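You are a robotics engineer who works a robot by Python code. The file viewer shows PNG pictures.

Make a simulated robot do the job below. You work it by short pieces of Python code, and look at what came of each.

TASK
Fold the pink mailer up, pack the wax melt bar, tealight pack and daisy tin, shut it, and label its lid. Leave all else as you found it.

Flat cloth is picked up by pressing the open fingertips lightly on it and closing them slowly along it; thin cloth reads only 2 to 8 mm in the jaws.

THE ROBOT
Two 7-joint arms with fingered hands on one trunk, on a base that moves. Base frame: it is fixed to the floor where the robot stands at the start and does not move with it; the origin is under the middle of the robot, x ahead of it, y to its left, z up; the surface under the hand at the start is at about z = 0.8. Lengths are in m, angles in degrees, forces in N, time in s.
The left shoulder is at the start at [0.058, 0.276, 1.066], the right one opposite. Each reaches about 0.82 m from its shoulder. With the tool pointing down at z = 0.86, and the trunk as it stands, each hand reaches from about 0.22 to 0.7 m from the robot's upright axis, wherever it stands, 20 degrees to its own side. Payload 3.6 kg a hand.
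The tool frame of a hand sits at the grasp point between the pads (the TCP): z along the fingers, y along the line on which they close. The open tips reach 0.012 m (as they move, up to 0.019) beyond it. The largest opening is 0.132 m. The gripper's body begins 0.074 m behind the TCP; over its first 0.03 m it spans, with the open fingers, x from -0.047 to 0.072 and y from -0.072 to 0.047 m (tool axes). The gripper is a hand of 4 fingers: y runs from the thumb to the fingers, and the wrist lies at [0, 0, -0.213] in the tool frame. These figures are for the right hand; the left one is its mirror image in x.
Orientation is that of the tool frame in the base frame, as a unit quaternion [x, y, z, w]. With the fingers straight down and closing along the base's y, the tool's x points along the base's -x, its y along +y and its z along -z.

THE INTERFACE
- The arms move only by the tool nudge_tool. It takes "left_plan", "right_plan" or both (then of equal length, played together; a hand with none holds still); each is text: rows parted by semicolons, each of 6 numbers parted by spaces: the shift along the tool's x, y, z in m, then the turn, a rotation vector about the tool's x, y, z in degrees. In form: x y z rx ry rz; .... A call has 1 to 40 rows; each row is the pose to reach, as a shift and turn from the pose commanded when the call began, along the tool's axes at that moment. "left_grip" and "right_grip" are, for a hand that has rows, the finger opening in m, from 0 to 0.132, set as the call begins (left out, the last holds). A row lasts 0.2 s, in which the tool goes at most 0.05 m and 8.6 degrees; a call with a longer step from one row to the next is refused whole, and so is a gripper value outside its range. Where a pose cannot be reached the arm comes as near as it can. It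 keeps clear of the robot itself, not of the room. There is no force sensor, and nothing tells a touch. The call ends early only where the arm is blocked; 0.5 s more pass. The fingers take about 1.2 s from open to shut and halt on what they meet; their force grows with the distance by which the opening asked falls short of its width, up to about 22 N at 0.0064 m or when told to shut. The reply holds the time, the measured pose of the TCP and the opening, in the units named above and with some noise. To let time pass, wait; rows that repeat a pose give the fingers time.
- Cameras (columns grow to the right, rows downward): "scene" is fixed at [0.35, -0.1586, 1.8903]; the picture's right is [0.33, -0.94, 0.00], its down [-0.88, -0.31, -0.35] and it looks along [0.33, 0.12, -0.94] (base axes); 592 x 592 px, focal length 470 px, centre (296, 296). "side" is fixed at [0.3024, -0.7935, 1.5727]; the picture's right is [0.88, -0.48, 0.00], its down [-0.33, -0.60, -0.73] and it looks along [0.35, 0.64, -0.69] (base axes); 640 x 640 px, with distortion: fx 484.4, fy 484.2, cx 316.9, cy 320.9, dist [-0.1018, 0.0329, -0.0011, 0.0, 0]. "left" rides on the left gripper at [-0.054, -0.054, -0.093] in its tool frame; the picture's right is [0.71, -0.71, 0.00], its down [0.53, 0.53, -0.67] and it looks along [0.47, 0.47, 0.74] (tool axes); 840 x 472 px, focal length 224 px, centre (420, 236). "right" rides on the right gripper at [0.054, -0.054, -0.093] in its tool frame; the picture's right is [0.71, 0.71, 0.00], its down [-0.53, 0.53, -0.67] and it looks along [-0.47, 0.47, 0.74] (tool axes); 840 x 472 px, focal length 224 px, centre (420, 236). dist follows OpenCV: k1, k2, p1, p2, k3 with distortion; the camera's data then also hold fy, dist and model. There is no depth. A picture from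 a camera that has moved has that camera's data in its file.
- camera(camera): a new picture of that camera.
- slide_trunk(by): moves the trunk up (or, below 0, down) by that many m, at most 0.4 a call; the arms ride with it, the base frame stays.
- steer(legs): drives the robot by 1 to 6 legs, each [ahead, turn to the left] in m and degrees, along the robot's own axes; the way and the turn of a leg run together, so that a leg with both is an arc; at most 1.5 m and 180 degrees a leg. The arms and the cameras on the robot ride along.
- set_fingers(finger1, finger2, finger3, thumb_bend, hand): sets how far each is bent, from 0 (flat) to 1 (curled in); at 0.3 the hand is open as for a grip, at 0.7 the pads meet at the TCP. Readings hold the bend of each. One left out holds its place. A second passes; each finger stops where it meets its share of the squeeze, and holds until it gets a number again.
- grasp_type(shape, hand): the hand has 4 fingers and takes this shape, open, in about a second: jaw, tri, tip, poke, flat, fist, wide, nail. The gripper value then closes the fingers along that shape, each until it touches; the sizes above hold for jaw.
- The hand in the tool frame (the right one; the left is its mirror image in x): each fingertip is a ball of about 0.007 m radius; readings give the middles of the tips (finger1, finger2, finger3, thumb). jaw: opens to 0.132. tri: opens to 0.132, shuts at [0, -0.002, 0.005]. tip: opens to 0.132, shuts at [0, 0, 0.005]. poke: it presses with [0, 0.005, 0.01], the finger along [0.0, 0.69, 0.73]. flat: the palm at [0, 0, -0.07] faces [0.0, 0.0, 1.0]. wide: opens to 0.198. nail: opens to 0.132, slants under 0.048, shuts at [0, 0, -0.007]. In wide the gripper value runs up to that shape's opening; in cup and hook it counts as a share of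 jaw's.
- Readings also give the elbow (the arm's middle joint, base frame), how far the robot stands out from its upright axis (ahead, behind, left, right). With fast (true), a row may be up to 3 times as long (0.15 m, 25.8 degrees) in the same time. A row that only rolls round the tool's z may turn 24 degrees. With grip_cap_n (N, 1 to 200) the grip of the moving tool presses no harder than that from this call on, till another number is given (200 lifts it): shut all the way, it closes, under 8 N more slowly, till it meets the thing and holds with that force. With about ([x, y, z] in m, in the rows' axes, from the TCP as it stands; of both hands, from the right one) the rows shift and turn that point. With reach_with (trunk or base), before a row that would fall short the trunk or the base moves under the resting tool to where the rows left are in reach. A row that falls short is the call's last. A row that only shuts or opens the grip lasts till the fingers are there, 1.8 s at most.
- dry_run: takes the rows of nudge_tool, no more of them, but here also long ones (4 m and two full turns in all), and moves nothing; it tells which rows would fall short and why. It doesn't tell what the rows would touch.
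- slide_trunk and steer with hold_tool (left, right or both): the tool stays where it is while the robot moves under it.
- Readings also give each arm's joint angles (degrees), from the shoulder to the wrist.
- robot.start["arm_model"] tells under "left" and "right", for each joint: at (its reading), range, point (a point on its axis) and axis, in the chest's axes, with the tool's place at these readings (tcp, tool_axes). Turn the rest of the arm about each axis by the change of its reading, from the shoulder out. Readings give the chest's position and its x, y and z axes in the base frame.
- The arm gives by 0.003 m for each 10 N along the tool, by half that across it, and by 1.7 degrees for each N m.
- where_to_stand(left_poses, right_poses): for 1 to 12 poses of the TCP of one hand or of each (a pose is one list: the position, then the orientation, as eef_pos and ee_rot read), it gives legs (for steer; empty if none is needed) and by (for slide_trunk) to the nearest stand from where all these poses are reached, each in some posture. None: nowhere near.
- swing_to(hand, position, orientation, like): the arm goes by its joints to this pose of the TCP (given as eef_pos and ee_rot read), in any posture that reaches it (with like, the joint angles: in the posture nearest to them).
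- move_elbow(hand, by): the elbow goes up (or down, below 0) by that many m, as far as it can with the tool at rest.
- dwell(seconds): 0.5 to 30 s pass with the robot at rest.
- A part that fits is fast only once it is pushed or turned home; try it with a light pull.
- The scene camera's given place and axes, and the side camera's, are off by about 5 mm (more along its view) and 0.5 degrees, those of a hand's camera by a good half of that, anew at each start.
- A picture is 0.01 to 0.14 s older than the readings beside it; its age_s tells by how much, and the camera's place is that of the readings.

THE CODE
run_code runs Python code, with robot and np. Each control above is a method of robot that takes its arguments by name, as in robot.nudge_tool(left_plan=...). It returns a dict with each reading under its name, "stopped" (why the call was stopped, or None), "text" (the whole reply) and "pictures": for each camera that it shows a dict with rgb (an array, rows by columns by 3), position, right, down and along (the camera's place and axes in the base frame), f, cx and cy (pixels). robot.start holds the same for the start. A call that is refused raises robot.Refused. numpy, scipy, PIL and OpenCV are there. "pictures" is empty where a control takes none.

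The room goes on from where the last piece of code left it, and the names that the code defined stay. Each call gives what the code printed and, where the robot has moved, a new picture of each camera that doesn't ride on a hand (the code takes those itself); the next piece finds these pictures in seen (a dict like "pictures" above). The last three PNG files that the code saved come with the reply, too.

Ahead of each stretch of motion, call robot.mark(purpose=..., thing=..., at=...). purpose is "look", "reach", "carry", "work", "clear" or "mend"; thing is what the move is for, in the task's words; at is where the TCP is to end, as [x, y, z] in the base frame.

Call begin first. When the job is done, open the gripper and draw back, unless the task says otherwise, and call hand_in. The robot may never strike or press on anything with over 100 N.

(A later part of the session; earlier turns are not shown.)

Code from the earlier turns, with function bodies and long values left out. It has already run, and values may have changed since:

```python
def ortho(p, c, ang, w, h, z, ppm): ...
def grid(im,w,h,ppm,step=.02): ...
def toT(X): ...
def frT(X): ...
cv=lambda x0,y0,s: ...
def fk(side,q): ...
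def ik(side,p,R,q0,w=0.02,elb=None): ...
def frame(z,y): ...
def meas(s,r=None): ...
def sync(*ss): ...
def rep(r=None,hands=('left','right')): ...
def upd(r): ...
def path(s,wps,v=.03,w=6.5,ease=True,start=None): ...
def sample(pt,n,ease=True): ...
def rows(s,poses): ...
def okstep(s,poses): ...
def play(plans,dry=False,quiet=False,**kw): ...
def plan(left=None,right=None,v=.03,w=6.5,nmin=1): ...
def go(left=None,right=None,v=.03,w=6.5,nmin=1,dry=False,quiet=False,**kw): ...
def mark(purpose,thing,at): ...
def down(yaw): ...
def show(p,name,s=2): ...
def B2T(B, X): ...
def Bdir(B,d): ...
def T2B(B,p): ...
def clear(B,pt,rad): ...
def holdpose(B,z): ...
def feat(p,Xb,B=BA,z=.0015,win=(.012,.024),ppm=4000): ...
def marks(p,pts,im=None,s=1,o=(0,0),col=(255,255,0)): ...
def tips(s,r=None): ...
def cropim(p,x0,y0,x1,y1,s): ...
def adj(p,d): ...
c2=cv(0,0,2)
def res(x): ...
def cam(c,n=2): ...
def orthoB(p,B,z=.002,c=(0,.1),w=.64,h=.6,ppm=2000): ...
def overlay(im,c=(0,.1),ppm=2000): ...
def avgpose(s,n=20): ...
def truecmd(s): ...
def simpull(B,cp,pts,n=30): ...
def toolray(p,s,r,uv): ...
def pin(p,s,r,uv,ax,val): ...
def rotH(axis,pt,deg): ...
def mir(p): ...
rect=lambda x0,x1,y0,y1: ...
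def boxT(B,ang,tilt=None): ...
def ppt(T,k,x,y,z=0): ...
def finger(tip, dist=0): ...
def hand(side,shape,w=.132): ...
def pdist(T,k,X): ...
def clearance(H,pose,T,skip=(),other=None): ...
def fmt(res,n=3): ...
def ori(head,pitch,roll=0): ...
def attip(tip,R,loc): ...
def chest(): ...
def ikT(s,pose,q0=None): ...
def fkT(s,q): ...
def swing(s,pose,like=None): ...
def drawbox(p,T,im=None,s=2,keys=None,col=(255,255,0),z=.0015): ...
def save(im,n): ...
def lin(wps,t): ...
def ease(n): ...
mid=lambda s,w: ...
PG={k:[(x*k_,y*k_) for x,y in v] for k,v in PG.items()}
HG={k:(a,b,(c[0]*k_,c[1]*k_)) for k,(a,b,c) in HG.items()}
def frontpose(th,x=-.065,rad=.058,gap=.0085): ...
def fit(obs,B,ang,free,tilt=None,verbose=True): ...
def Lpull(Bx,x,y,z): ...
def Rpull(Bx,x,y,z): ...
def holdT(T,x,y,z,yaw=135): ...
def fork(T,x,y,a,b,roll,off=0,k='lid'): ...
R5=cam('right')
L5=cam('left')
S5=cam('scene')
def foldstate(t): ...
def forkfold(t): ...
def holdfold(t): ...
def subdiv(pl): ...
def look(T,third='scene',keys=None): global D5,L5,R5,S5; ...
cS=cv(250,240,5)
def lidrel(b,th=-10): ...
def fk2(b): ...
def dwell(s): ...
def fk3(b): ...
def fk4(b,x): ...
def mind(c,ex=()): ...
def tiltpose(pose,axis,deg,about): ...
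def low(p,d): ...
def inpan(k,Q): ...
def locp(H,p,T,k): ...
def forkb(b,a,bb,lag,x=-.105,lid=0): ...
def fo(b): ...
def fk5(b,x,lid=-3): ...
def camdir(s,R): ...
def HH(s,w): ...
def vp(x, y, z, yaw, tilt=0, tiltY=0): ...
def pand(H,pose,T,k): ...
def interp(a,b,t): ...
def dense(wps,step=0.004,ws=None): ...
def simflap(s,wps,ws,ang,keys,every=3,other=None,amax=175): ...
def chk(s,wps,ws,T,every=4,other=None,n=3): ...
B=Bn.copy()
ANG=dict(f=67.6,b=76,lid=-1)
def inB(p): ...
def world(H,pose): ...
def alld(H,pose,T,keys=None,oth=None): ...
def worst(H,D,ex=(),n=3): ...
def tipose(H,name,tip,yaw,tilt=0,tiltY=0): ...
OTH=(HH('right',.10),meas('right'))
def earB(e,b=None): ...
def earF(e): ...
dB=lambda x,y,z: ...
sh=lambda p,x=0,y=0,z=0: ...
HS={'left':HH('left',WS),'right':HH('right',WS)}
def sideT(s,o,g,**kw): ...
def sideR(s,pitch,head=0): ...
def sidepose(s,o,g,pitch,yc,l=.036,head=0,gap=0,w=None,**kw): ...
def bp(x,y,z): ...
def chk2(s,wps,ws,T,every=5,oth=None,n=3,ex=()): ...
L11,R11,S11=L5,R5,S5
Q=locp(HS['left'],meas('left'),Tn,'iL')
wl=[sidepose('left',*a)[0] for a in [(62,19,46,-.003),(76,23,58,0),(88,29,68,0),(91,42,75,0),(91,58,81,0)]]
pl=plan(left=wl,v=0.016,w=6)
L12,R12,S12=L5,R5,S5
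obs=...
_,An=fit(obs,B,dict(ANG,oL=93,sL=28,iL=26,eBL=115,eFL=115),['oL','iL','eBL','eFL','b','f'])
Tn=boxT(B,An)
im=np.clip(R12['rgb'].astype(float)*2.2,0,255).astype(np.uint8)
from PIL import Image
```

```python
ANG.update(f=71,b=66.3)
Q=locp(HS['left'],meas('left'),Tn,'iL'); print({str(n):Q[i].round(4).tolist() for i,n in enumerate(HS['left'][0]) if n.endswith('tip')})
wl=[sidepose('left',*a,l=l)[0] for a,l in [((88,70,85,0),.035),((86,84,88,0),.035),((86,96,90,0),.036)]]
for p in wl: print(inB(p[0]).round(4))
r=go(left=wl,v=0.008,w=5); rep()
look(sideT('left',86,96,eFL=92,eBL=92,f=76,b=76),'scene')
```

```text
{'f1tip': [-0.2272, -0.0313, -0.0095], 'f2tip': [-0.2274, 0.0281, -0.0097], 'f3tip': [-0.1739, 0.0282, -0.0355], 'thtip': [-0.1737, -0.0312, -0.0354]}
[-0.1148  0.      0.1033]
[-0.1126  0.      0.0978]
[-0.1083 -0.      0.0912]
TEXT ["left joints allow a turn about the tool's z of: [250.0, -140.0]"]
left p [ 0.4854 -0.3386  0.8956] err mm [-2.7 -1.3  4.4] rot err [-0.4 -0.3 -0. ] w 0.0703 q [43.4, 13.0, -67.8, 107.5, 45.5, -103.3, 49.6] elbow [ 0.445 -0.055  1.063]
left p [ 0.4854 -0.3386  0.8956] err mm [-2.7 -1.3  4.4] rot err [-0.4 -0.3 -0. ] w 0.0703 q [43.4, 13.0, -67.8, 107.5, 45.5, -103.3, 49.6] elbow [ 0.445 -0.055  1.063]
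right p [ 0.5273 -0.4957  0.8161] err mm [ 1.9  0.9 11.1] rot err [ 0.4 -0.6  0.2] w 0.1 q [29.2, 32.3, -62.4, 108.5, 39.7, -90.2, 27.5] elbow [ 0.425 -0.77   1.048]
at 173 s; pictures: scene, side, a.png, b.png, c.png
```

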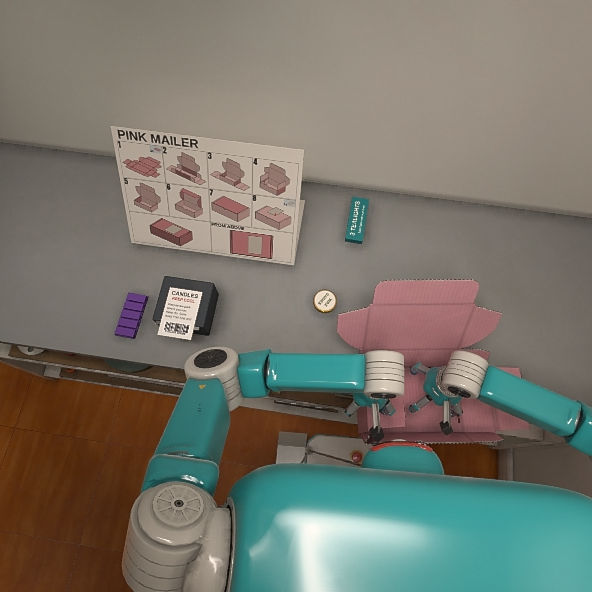

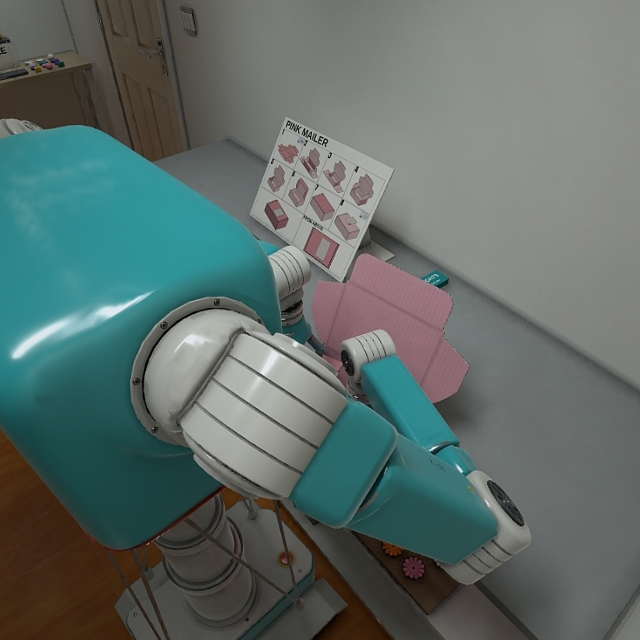

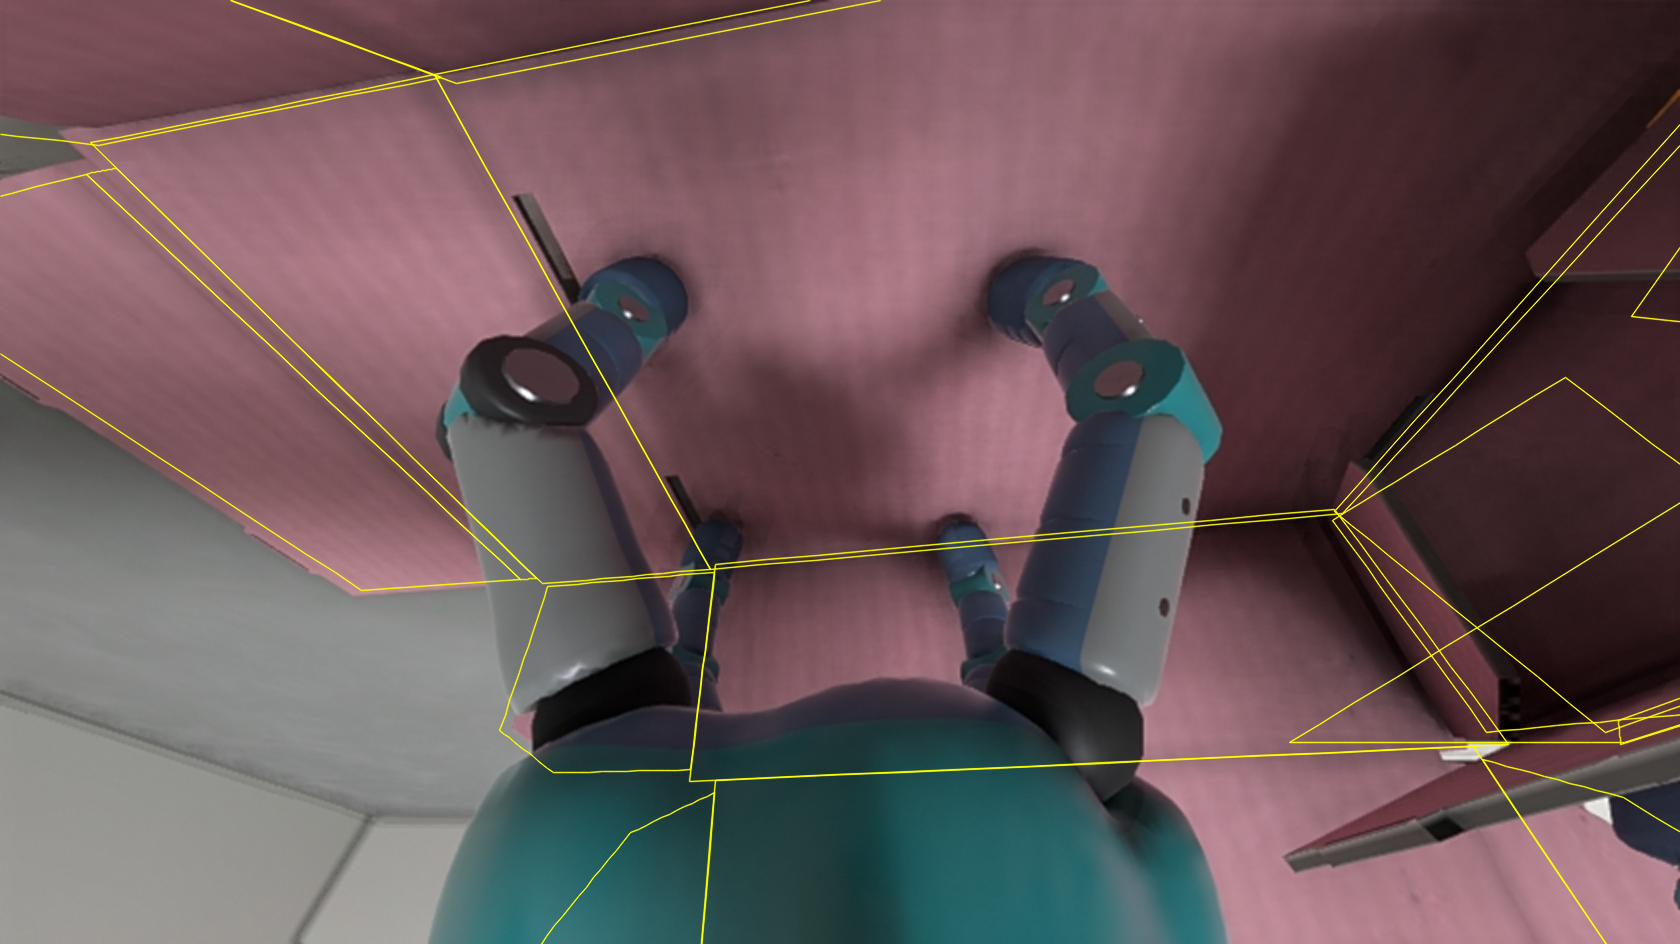

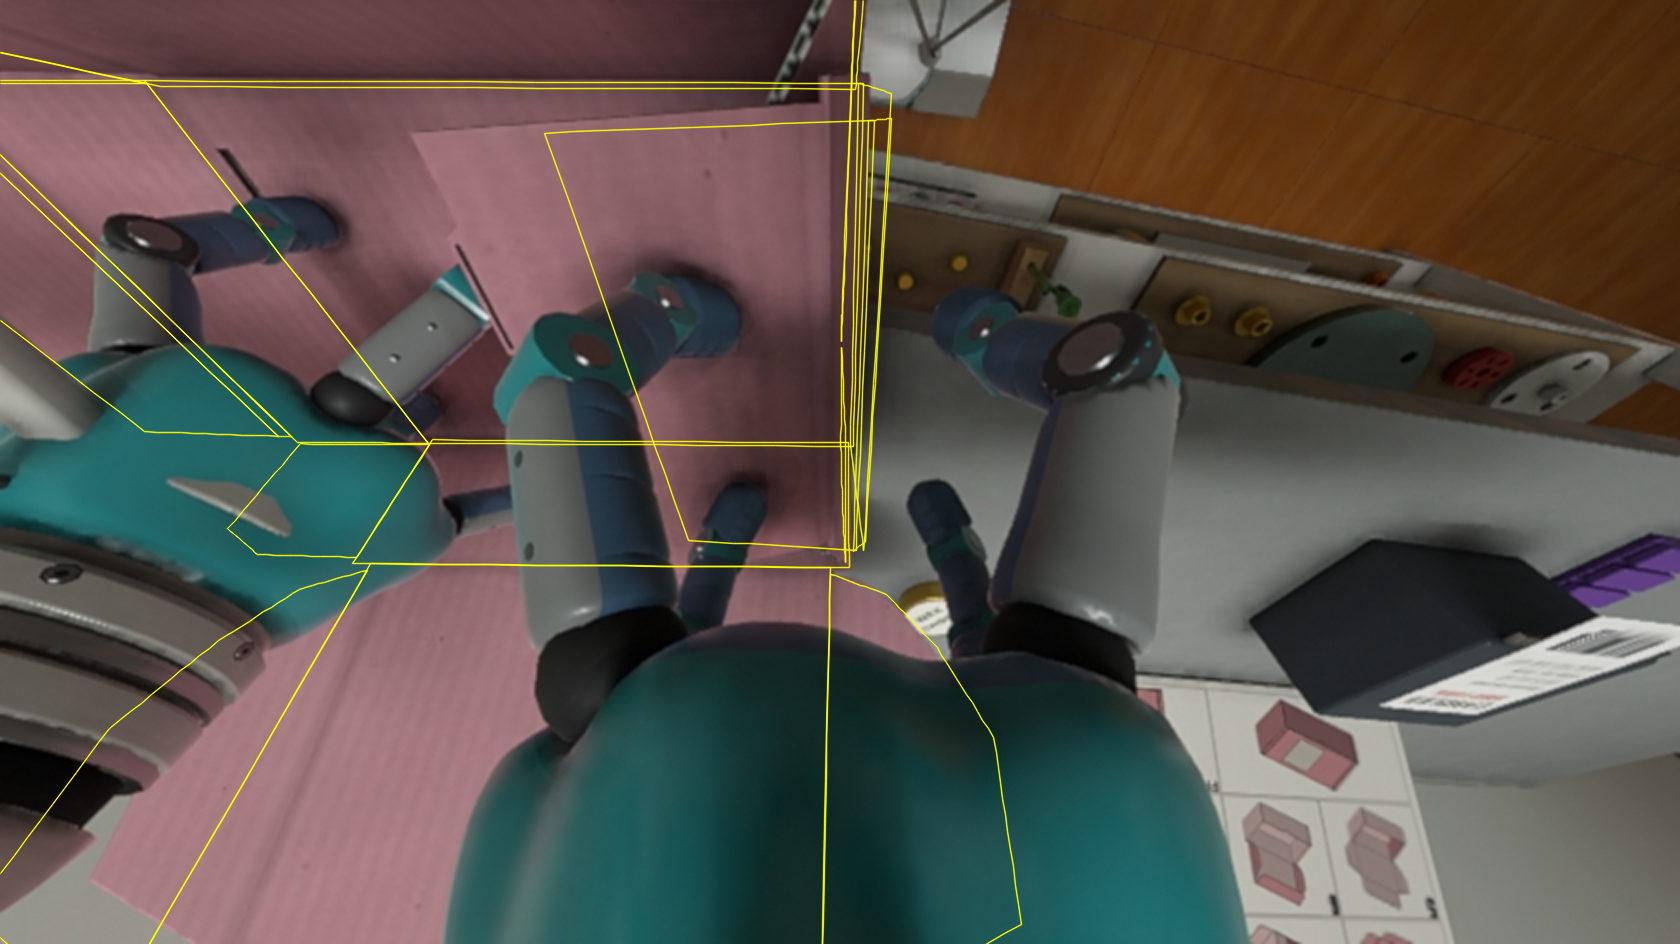

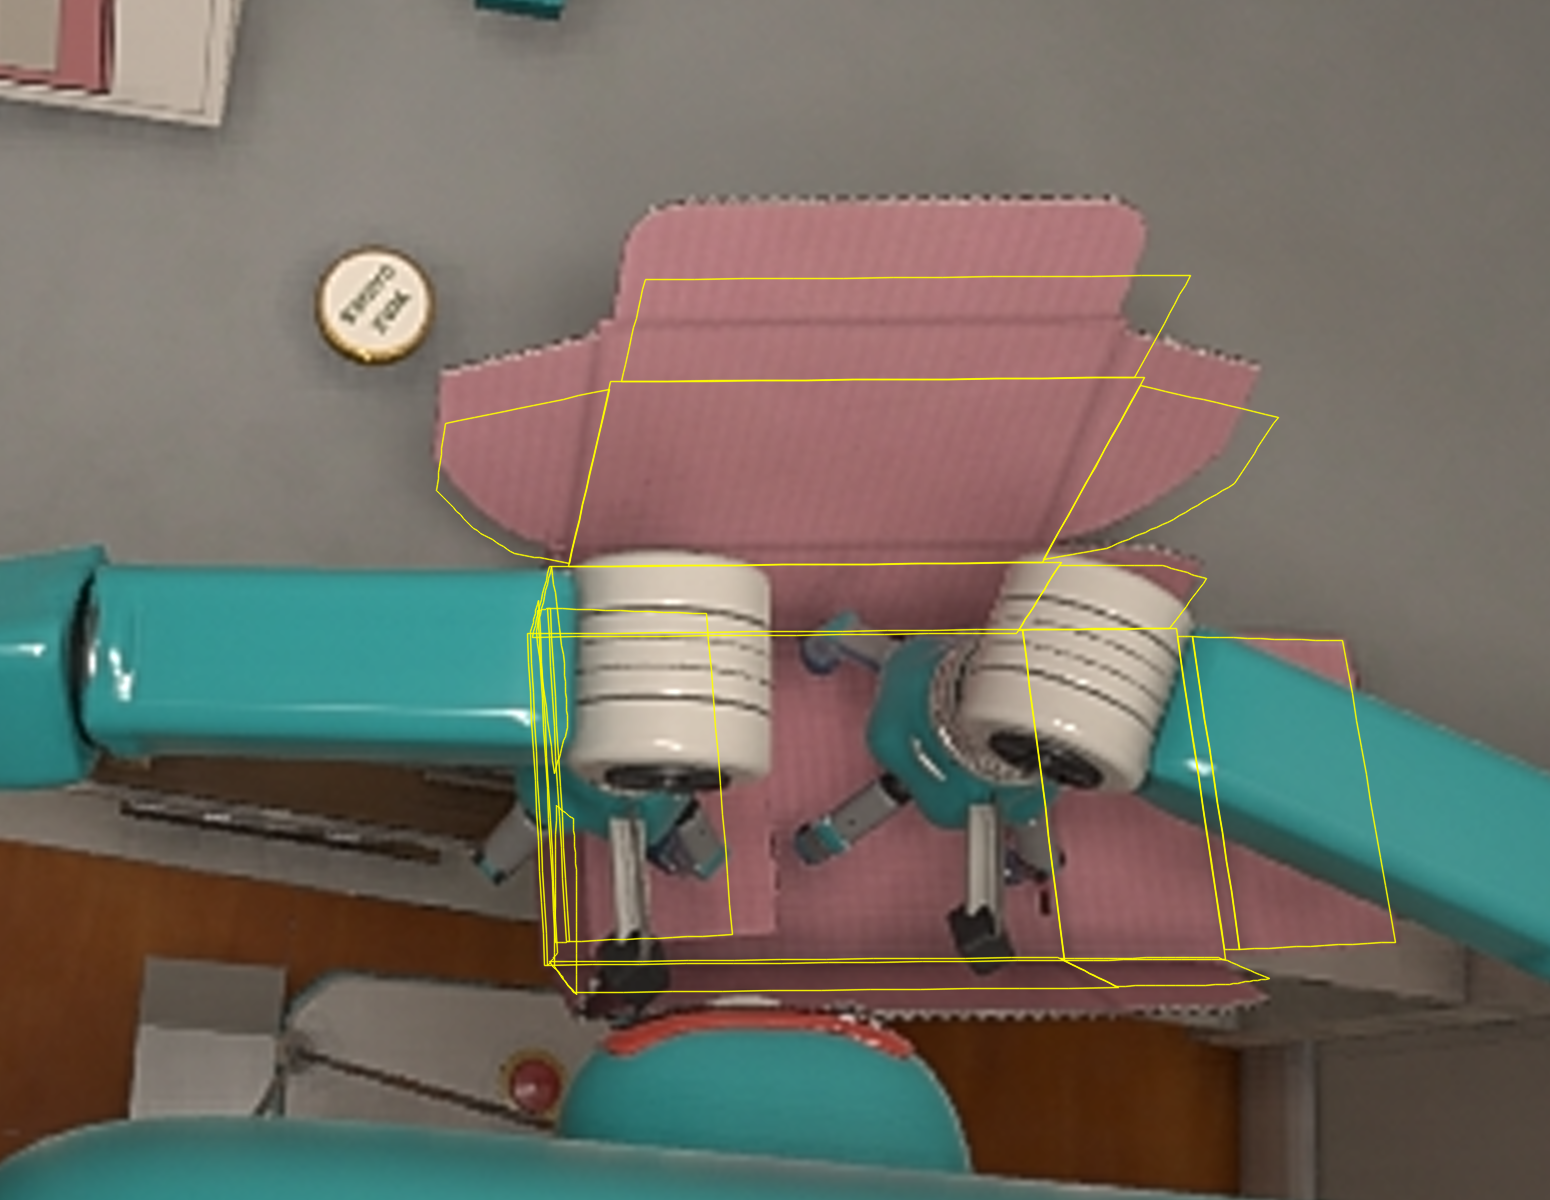

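```python
L13,R13,S13=L5,R5,S5
obs=[(L13,'iL',(-0.262615,-0.067388),c2(413,133)),(L13,'oL',(-0.186308,-0.0739286),c2(848,75)),(L13,'iL',(-0.193245,-0.0698655),c2(820,101)),
     (R13,'iL',(-0.262615,0.067388),c2(1288,863)),(S13,'iL',(-0.262615,-0.067388),cS(774,932)),
     (R13,'eBL',(-0.182344,0.077298),c2(1355,458)),(R13,'eBL',(-0.182344,0.127839),c2(1510,680)),(R13,'b',(-0.1124785,0.144686),c2(1465,745)),
     (R13,'eFL',(-0.182344,-0.077298),c2(1524,268)),(L13,'eFL',[(-0.1124785,-0.141713),(-0.15856,-0.140722)],c2(780,90)),(L13,'eFL',[(-0.1124785,-0.141713),(-0.15856,-0.140722)],c2(818,5))]
_,An=fit(obs,B,dict(ANG,oL=98,sL=38,iL=36,eBL=125,eFL=125),['oL','sL','iL','eBL','eFL','b','f']); print(An)
Tn=boxT(B,An)
for k,sy in (('eBL',1),('eFL',-1)):
    for x,y in ((-.15856,.140722),(-.182344,.127839)):
        P=ppt(Tn,k,x,sy*y); print(k,inB(P).round(4),(np.linalg.inv(Tn['iL'])@np.r_[P,1])[:3].round(4))
Q=locp(HS['left'],meas('left'),Tn,'iL'); print({str(n):Q[i].round(4).tolist() for i,n in enumerate(HS['left'][0]) if n.endswith('tip')})
H10=HH('left',.10)
for a,l in [((90,52,84,0),.040),((80,42,78,0),.056),((85,58,82,0),.057),((87,76,87,0),.057),((88,92,90,0),.057),((89,108,90,0),.057),((89,124,90,0),.056)]:
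    p,Ts,_=sidepose('left',*a,l=l,w=.10,eFL=95,eBL=95)
    print(a,inB(p[0]).round(4),worst(H10,alld(H10,p,Ts,oth=OTH),n=4), 'edge-right hand',round(1e3*(pdist(Ts,'iL',world(*OTH))-OTH[0][2]).min()))
```

```text
{'oL': np.float64(95.5), 'sL': np.float64(56.5), 'iL': np.float64(11.0), 'eBL': np.float64(124.7), 'eFL': np.float64(124.0), 'b': np.float64(68.7), 'f': np.float64(69.8)} res [ 0.5  1.3 -2.1  2.  -2.3  2.3  3.5 -1.4 -2.4 -0.8  0.4 -0.6 -0.3  0.7  0.5 -0.6 -0.7  0.6 -0.5  0.2]
{'f': np.float64(69.76666591129703), 'b': np.float64(68.74224651939738), 'lid': np.float64(-2.127389367481383), 'eBL': np.float64(124.67441116442481), 'eFL': np.float64(124.02863133885064), 'oL': np.float64(95.49739521018185), 'sL': np.float64(56.457498969741195), 'iL': np.float64(11.010697265146401)}
eBL [-0.0863  0.0628  0.0775] [-0.2088  0.0628  0.0045]
eBL [-0.0727  0.0399  0.0726] [-0.2203  0.0399  0.0131]
eFL [-0.0867 -0.0612  0.0774] [-0.2083 -0.0612  0.0045]
eFL [-0.0734 -0.0382  0.0721] [-0.2195 -0.0382  0.0134]
{'f1tip': [-0.2209, -0.0325, -0.0056], 'f2tip': [-0.2209, 0.0269, -0.0059], 'f3tip': [-0.164, 0.0269, -0.0228], 'thtip': [-0.1639, -0.0325, -0.0226]}
(90, 52, 84, 0) [-0.127   0.      0.1122] [(1, 'f2tip', 'iL'), (30, 'f2tip', 'eBL'), (31, 'f1tip', 'eFL'), (33, 'f1tip', 'sL')] edge-right hand 63
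(80, 42, 78, 0) [-0.1451  0.      0.1278] [(1, 'f1tip', 'iL'), (43, 'f2tip', 'eBL'), (45, 'f1tip', 'eFL'), (48, 'f2tip', 'sL')] edge-right hand 97
(85, 58, 82, 0) [-0.1193  0.      0.1204] [(1, 'f2tip', 'iL'), (42, 'f2tip', 'eBL'), (42, 'f3tip', 'sL'), (43, 'f1tip', 'eFL')] edge-right hand 68
(87, 76, 87, 0) [-0.1035  0.      0.1074] [(1, 'f2tip', 'iL'), (28, 'thtip', 'sL'), (29, 'thtip', 'oL'), (33, 'f3tip', 'eBL')] edge-right hand 55
(88, 92, 90, 0) [-0.0958  0.      0.0926] [(1, 'f1tip', 'iL'), (15, 'f3tip', 'oL'), (15, 'f3tip', 'sL'), (21, 'f3tip', 'eBL')] edge-right hand 43
(89, 108, 90, 0) [-0.0934  0.      0.0746] [(1, 'f1tip', 'iL'), (9, 'f3d', 'oL'), (9, 'f3d', 'sL'), (17, 'thtip', 'eFL')] edge-right hand 39
(89, 124, 90, 0) [-0.0979  0.      0.0588] [(1, 'f2tip', 'iL'), (13, 'thm', 'oL'), (13, 'thm', 'sL'), (21, 'f3m', 'eBL')] edge-right hand 49
at 173 s; pictures: none, as the robot has not moved
```

```python
import inspect
T=sideT('left',96,72,eBL=125,eFL=125)
look(T)
rep()
print(HG)
print(PG)
print(inB(tips('left')[0]),inB(tips('left')[1]),inB(tips('left')[2]),inB(tips('left')[3]))
```

```text
left p [ 0.4854 -0.3386  0.8956] err mm [-2.7 -1.3  4.4] rot err [-0.4 -0.3 -0. ] w 0.0703 q [43.4, 13.0, -67.8, 107.5, 45.5, -103.3, 49.6] elbow [ 0.445 -0.055  1.063]
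right p [ 0.5273 -0.4957  0.8161] err mm [ 1.9  0.9 11.1] rot err [ 0.4 -0.6  0.2] w 0.1 q [29.2, 32.3, -62.4, 108.5, 39.7, -90.2, 27.5] elbow [ 0.425 -0.77   1.048]
{'f': ('base', (-1, 0, 0), (0.0, -0.0739286)), 'b': ('base', (1, 0, 0), (0.0, 0.0739286)), 'lid': ('b', (1, 0, 0), (0.0, 0.14468599999999998)), 'tuck': ('lid', (1, 0, 0), (0.0, 0.2898675)), 'eFR': ('f', (0, -1, 0), (0.11247850000000001, 0.0)), 'eBR': ('b', (0, -1, 0), (0.11247850000000001, 0.0)), 'wR': ('lid', (0, -1, 0), (0.104055, 0.0)), 'oR': ('base', (0, -1, 0), (0.114956, 0.0)), 'sR': ('oR', (0, -1, 0), (0.186308, 0.0)), 'iR': ('sR', (0, -1, 0), (0.193245, 0.0)), 'eFL': ('f', (0, 1, 0), (-0.11247850000000001, 0.0)), 'eBL': ('b', (0, 1, 0), (-0.11247850000000001, 0.0)), 'wL': ('lid', (0, 1, 0), (-0.104055, 0.0)), 'oL': ('base', (0, 1, 0), (-0.114956, 0.0)), 'sL': ('oL', (0, 1, 0), (-0.186308, 0.0)), 'iL': ('sL', (0, 1, 0), (-0.193245, 0.0))}
{'base': [(-0.114956, -0.0739286), (0.114956, -0.0739286), (0.114956, 0.0739286), (-0.114956, 0.0739286)], 'f': [(-0.11247850000000001, -0.14468599999999998), (0.11247850000000001, -0.14468599999999998), (0.11247850000000001, -0.0739286), (-0.11247850000000001, -0.0739286)], 'b': [(-0.11247850000000001, 0.0739286), (0.11247850000000001, 0.0739286), (0.11247850000000001, 0.14468599999999998), (-0.11247850000000001, 0.14468599999999998)], 'lid': [(-0.104055, 0.14468599999999998), (0.104055, 0.14468599999999998), (0.104055, 0.2898675), (-0.104055, 0.2898675)], 'tuck': [(-0.100091, 0.2898675), (0.100091, 0.2898675), (0.100091, 0.35675999999999997), (-0.100091, 0.35675999999999997)], 'eFR': [(0.11247850000000001, -0.14171299999999998), (0.15856, -0.14072199999999999), (0.182344, -0.127839), (0.182344, -0.077298), (0.11247850000000001, -0.077298)], 'eFL': [(-0.11247850000000001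, -0.077298), (-0.182344, -0.077298), (-0.182344, -0.127839), (-0.15856, -0.14072199999999999), (-0.11247850000000001, -0.14171299999999998)], 'eBR': [(0.11247850000000001, 0.077298), (0.182344, 0.077298), (0.182344, 0.127839), (0.15856, 0.14072199999999999), (0.11247850000000001, 0.14171299999999998)], 'eBL': [(-0.11247850000000001, 0.14171299999999998), (-0.15856, 0.14072199999999999), (-0.182344, 0.127839), (-0.182344, 0.077298), (-0.11247850000000001, 0.077298)], 'wR': [(0.104055, 0.14765899999999998), (0.12883, 0.156578), (0.14865, 0.17837999999999998), (0.166488, 0.210092), (0.166488, 0.260633), (0.104055, 0.284417)], 'wL': [(-0.104055, 0.284417), (-0.166488, 0.260633), (-0.166488, 0.210092), (-0.14865, 0.17837999999999998), (-0.12883, 0.156578), (-0.104055, 0.14765899999999998)], 'oR': [(0.114956, -0.0739286), (0.186308, -0.0739286), (0.186308, 0.0739286), (0.114956, 0.0739286)], 'oL': [(-0.186308, -0.0739286), (-0.114956, -0.0739286), (-0.114956, 0.0739286), (-0.186308, 0.0739286)], 'sR': [(0.186308, -0.0698655), (0.193245, -0.0698655), (0.193245, 0.0698655), (0.186308, 0.0698655)], 'sL': [(-0.193245, -0.0698655), (-0.186308, -0.0698655), (-0.186308, 0.0698655), (-0.193245, 0.0698655)], 'iR': [(0.193245, -0.0698655), (0.262615, -0.067388), (0.262615, 0.067388), (0.193245, 0.0698655)], 'iL': [(-0.193245, 0.0698655), (-0.262615, 0.067388), (-0.262615, -0.067388), (-0.193245, -0.0698655)]}
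[-0.0778 -0.0325  0.0911] [-0.0778  0.0277  0.0899] [-0.1368  0.0271  0.0914] [-0.1367 -0.0318  0.0898]
at 173 s; pictures: a.png, b.png, c.png
```

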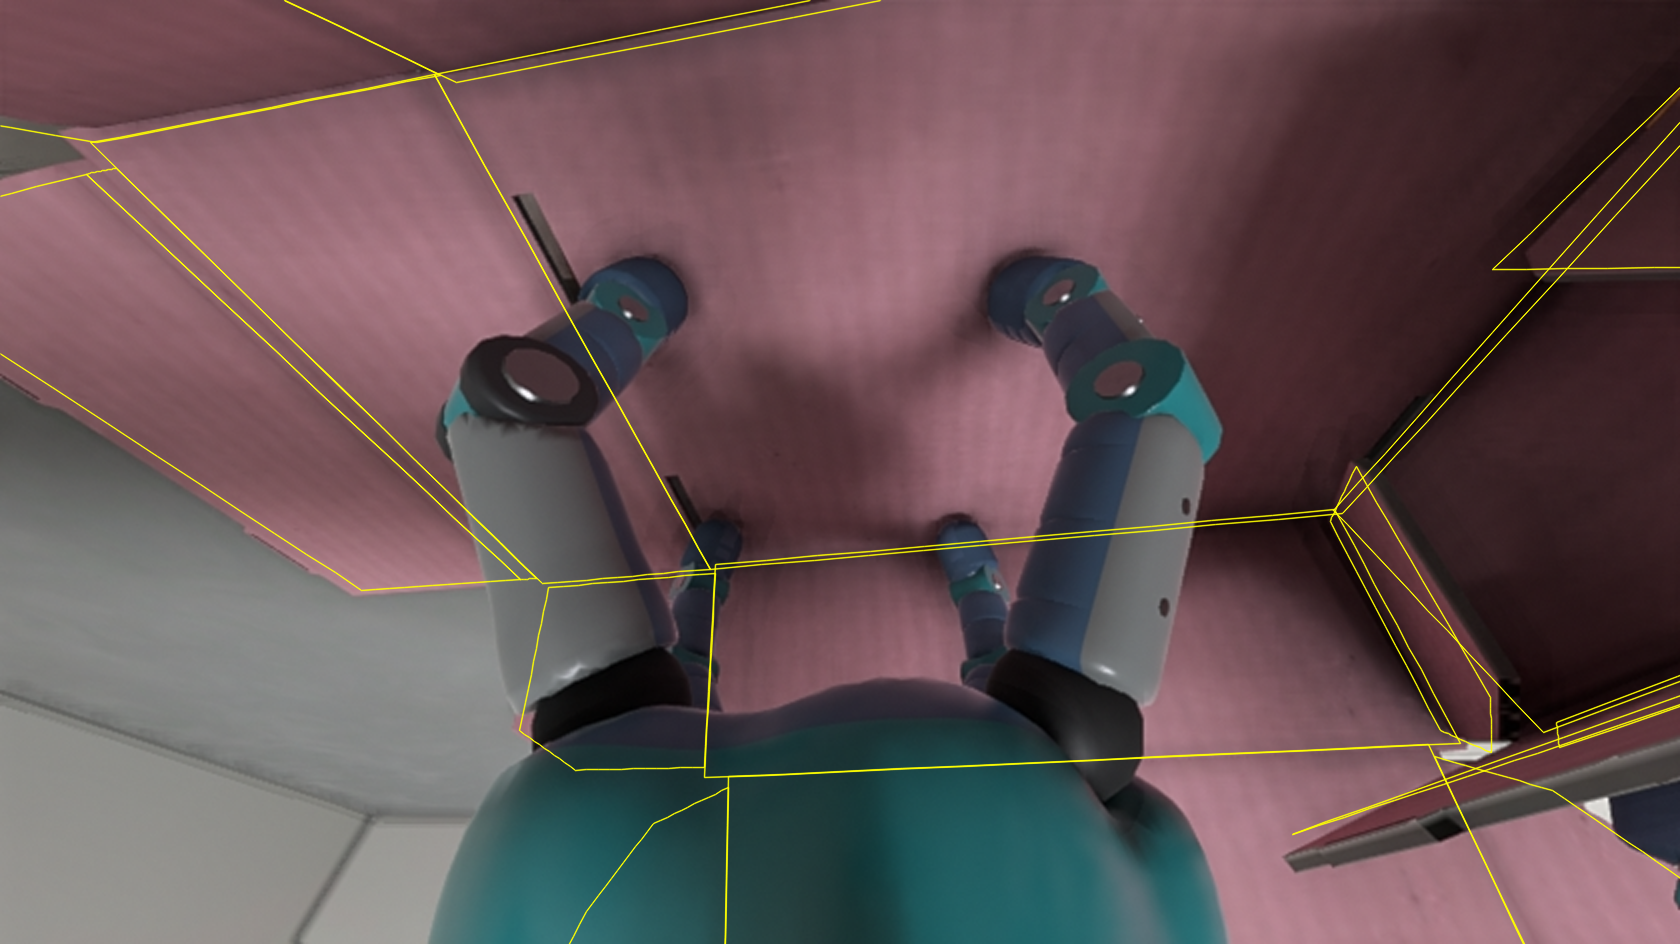

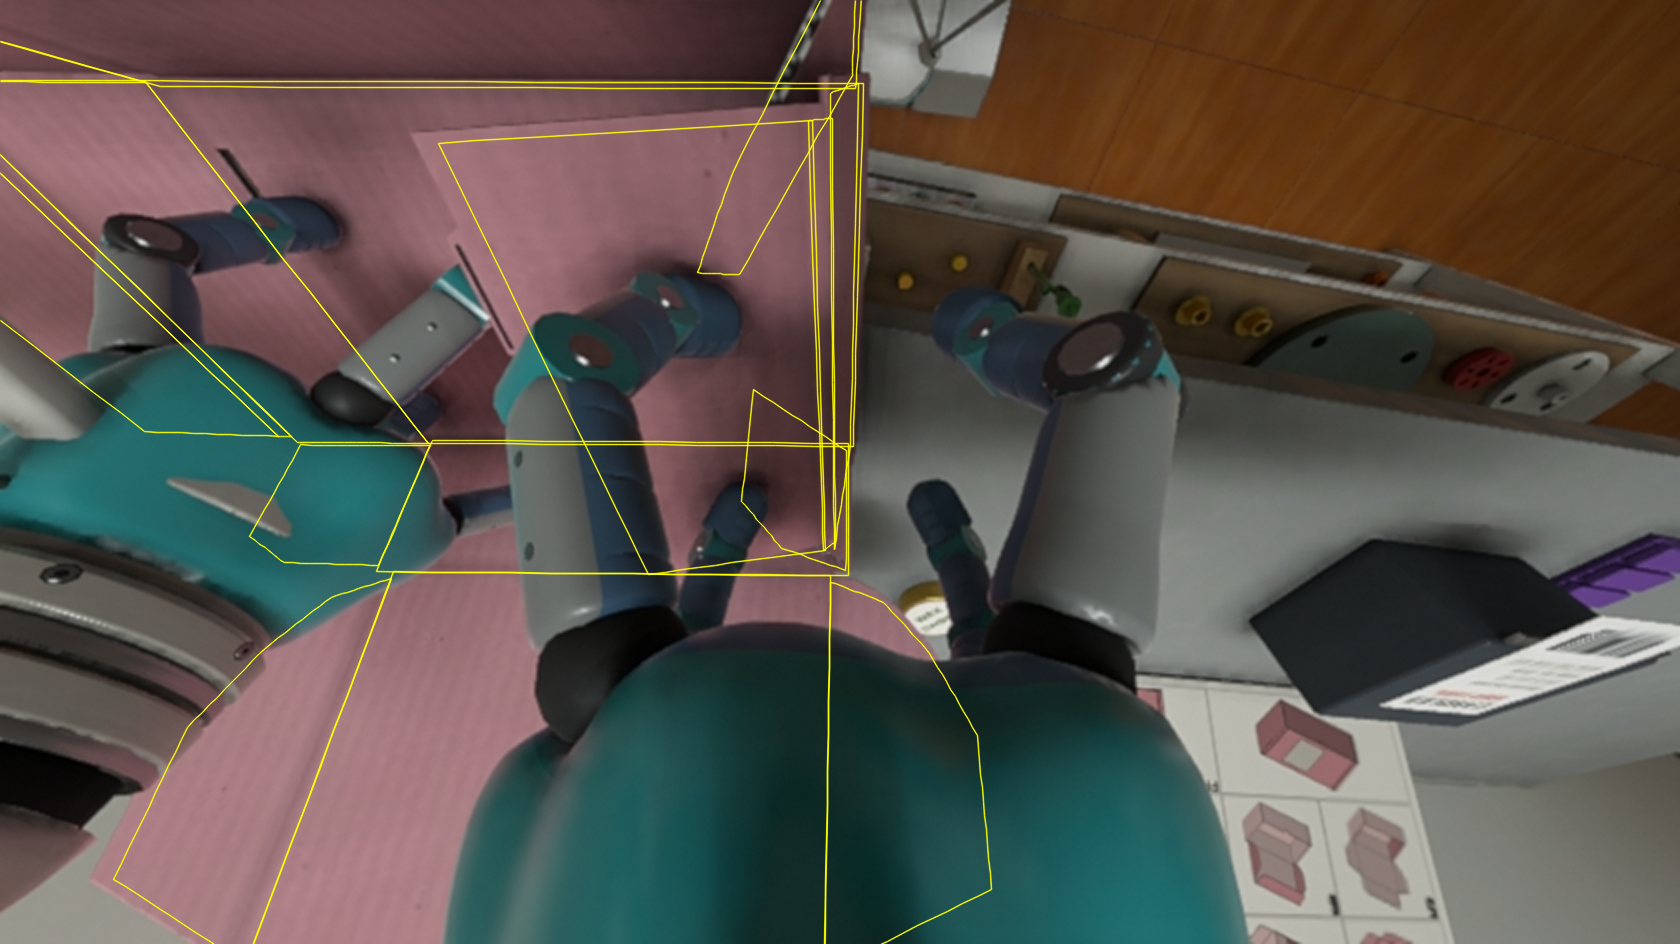

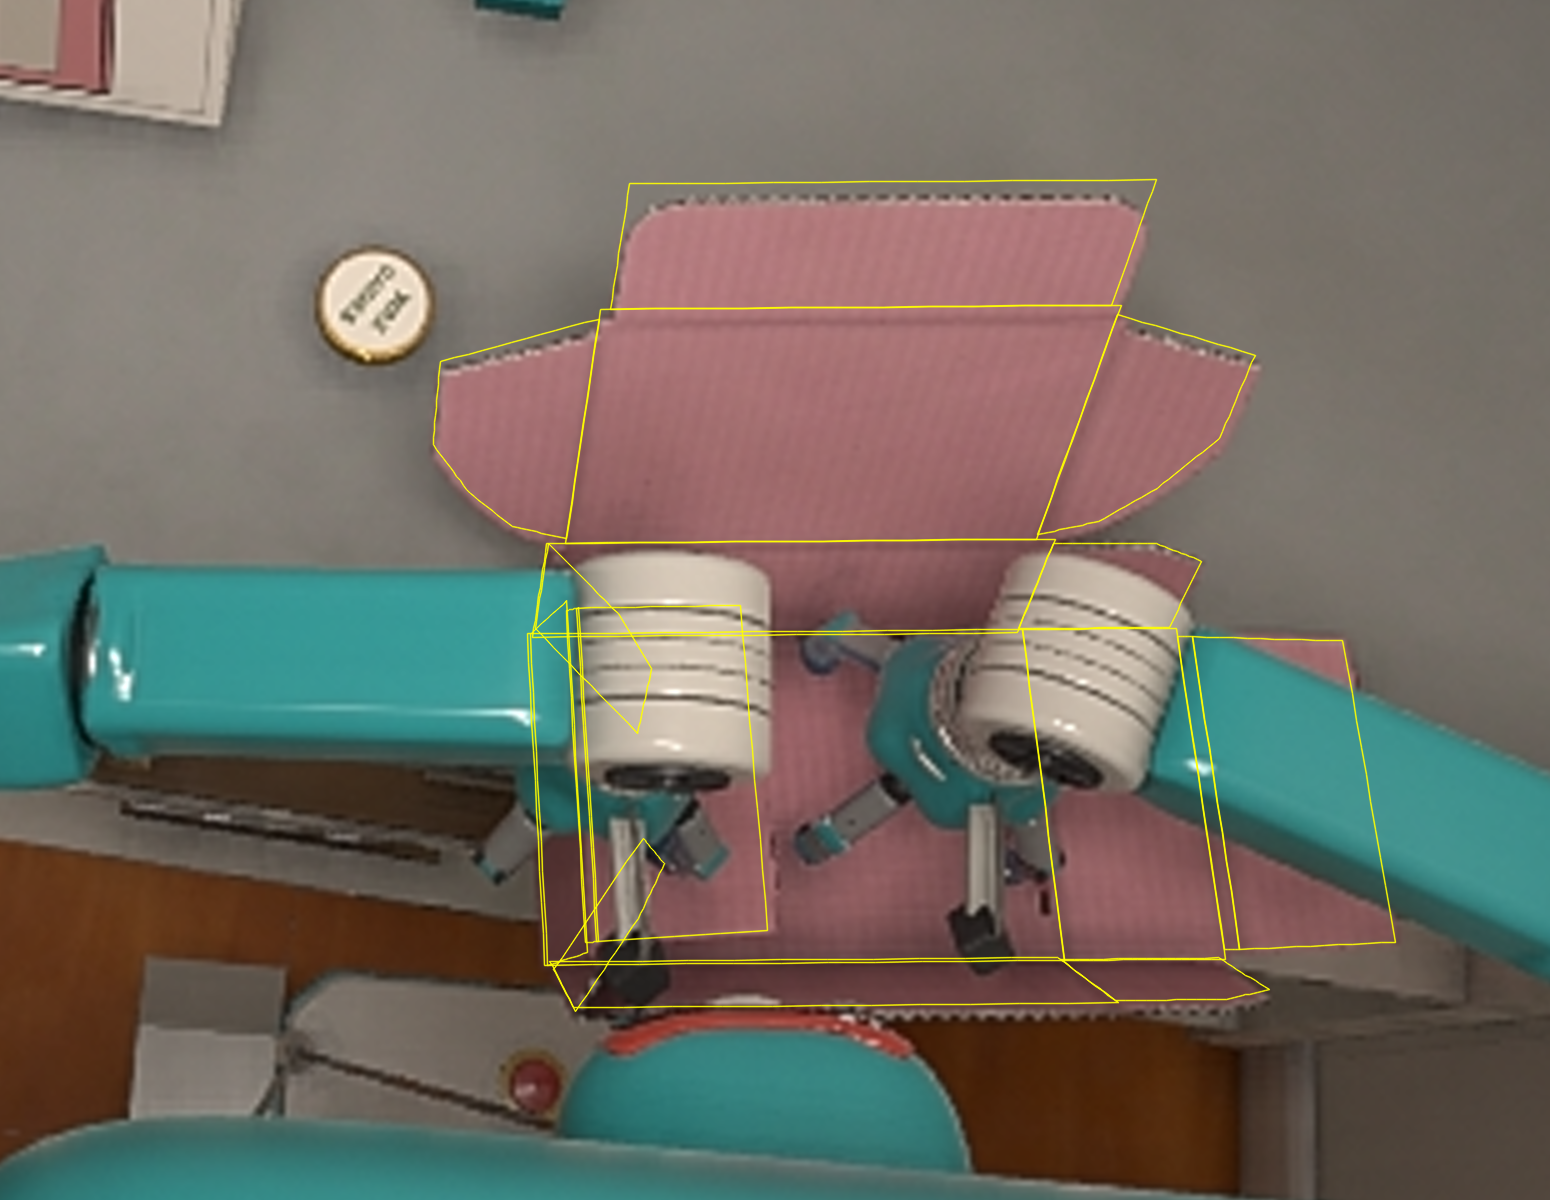

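```python
W=[sidepose('left',*a,l=l,w=.10)[0] for a,l in [((90,52,84,0),.040),((80,42,78,0),.056),((85,58,82,0),.057),((87,76,87,0),.057),((88,92,90,0),.057)]]
for p in W: print(inB(p[0]).round(3))
mark('work','left side wall of the mailer',W[-1][0])
go(left=W,left_grip=0.10)
T=sideT('left',88,92,eBL=95,eFL=95)
look(T)
print([inB(t).round(3) for t in tips('left')])
```

```text
[-0.127  0.     0.112]
[-0.145  0.     0.128]
[-0.119  0.     0.12 ]
[-0.103  0.     0.107]
[-0.096  0.     0.093]
TEXT ["left joints allow a turn about the tool's z of: [240.0, -140.0]"]
left p [ 0.4902 -0.3507  0.8974] err mm [ 0.1 -1.   4.8] rot err [-0.6 -0.3 -0.2] w 0.1017 q [47.1, 12.3, -70.4, 105.2, 48.4, -100.2, 51.6] elbow [ 0.456 -0.064  1.076]
[array([-0.051, -0.044,  0.094]), array([-0.055,  0.039,  0.093]), array([-0.134,  0.04 ,  0.092]), array([-0.135, -0.04 ,  0.092])]
at 174 s; pictures: scene, side, a.png, b.png, c.png
```

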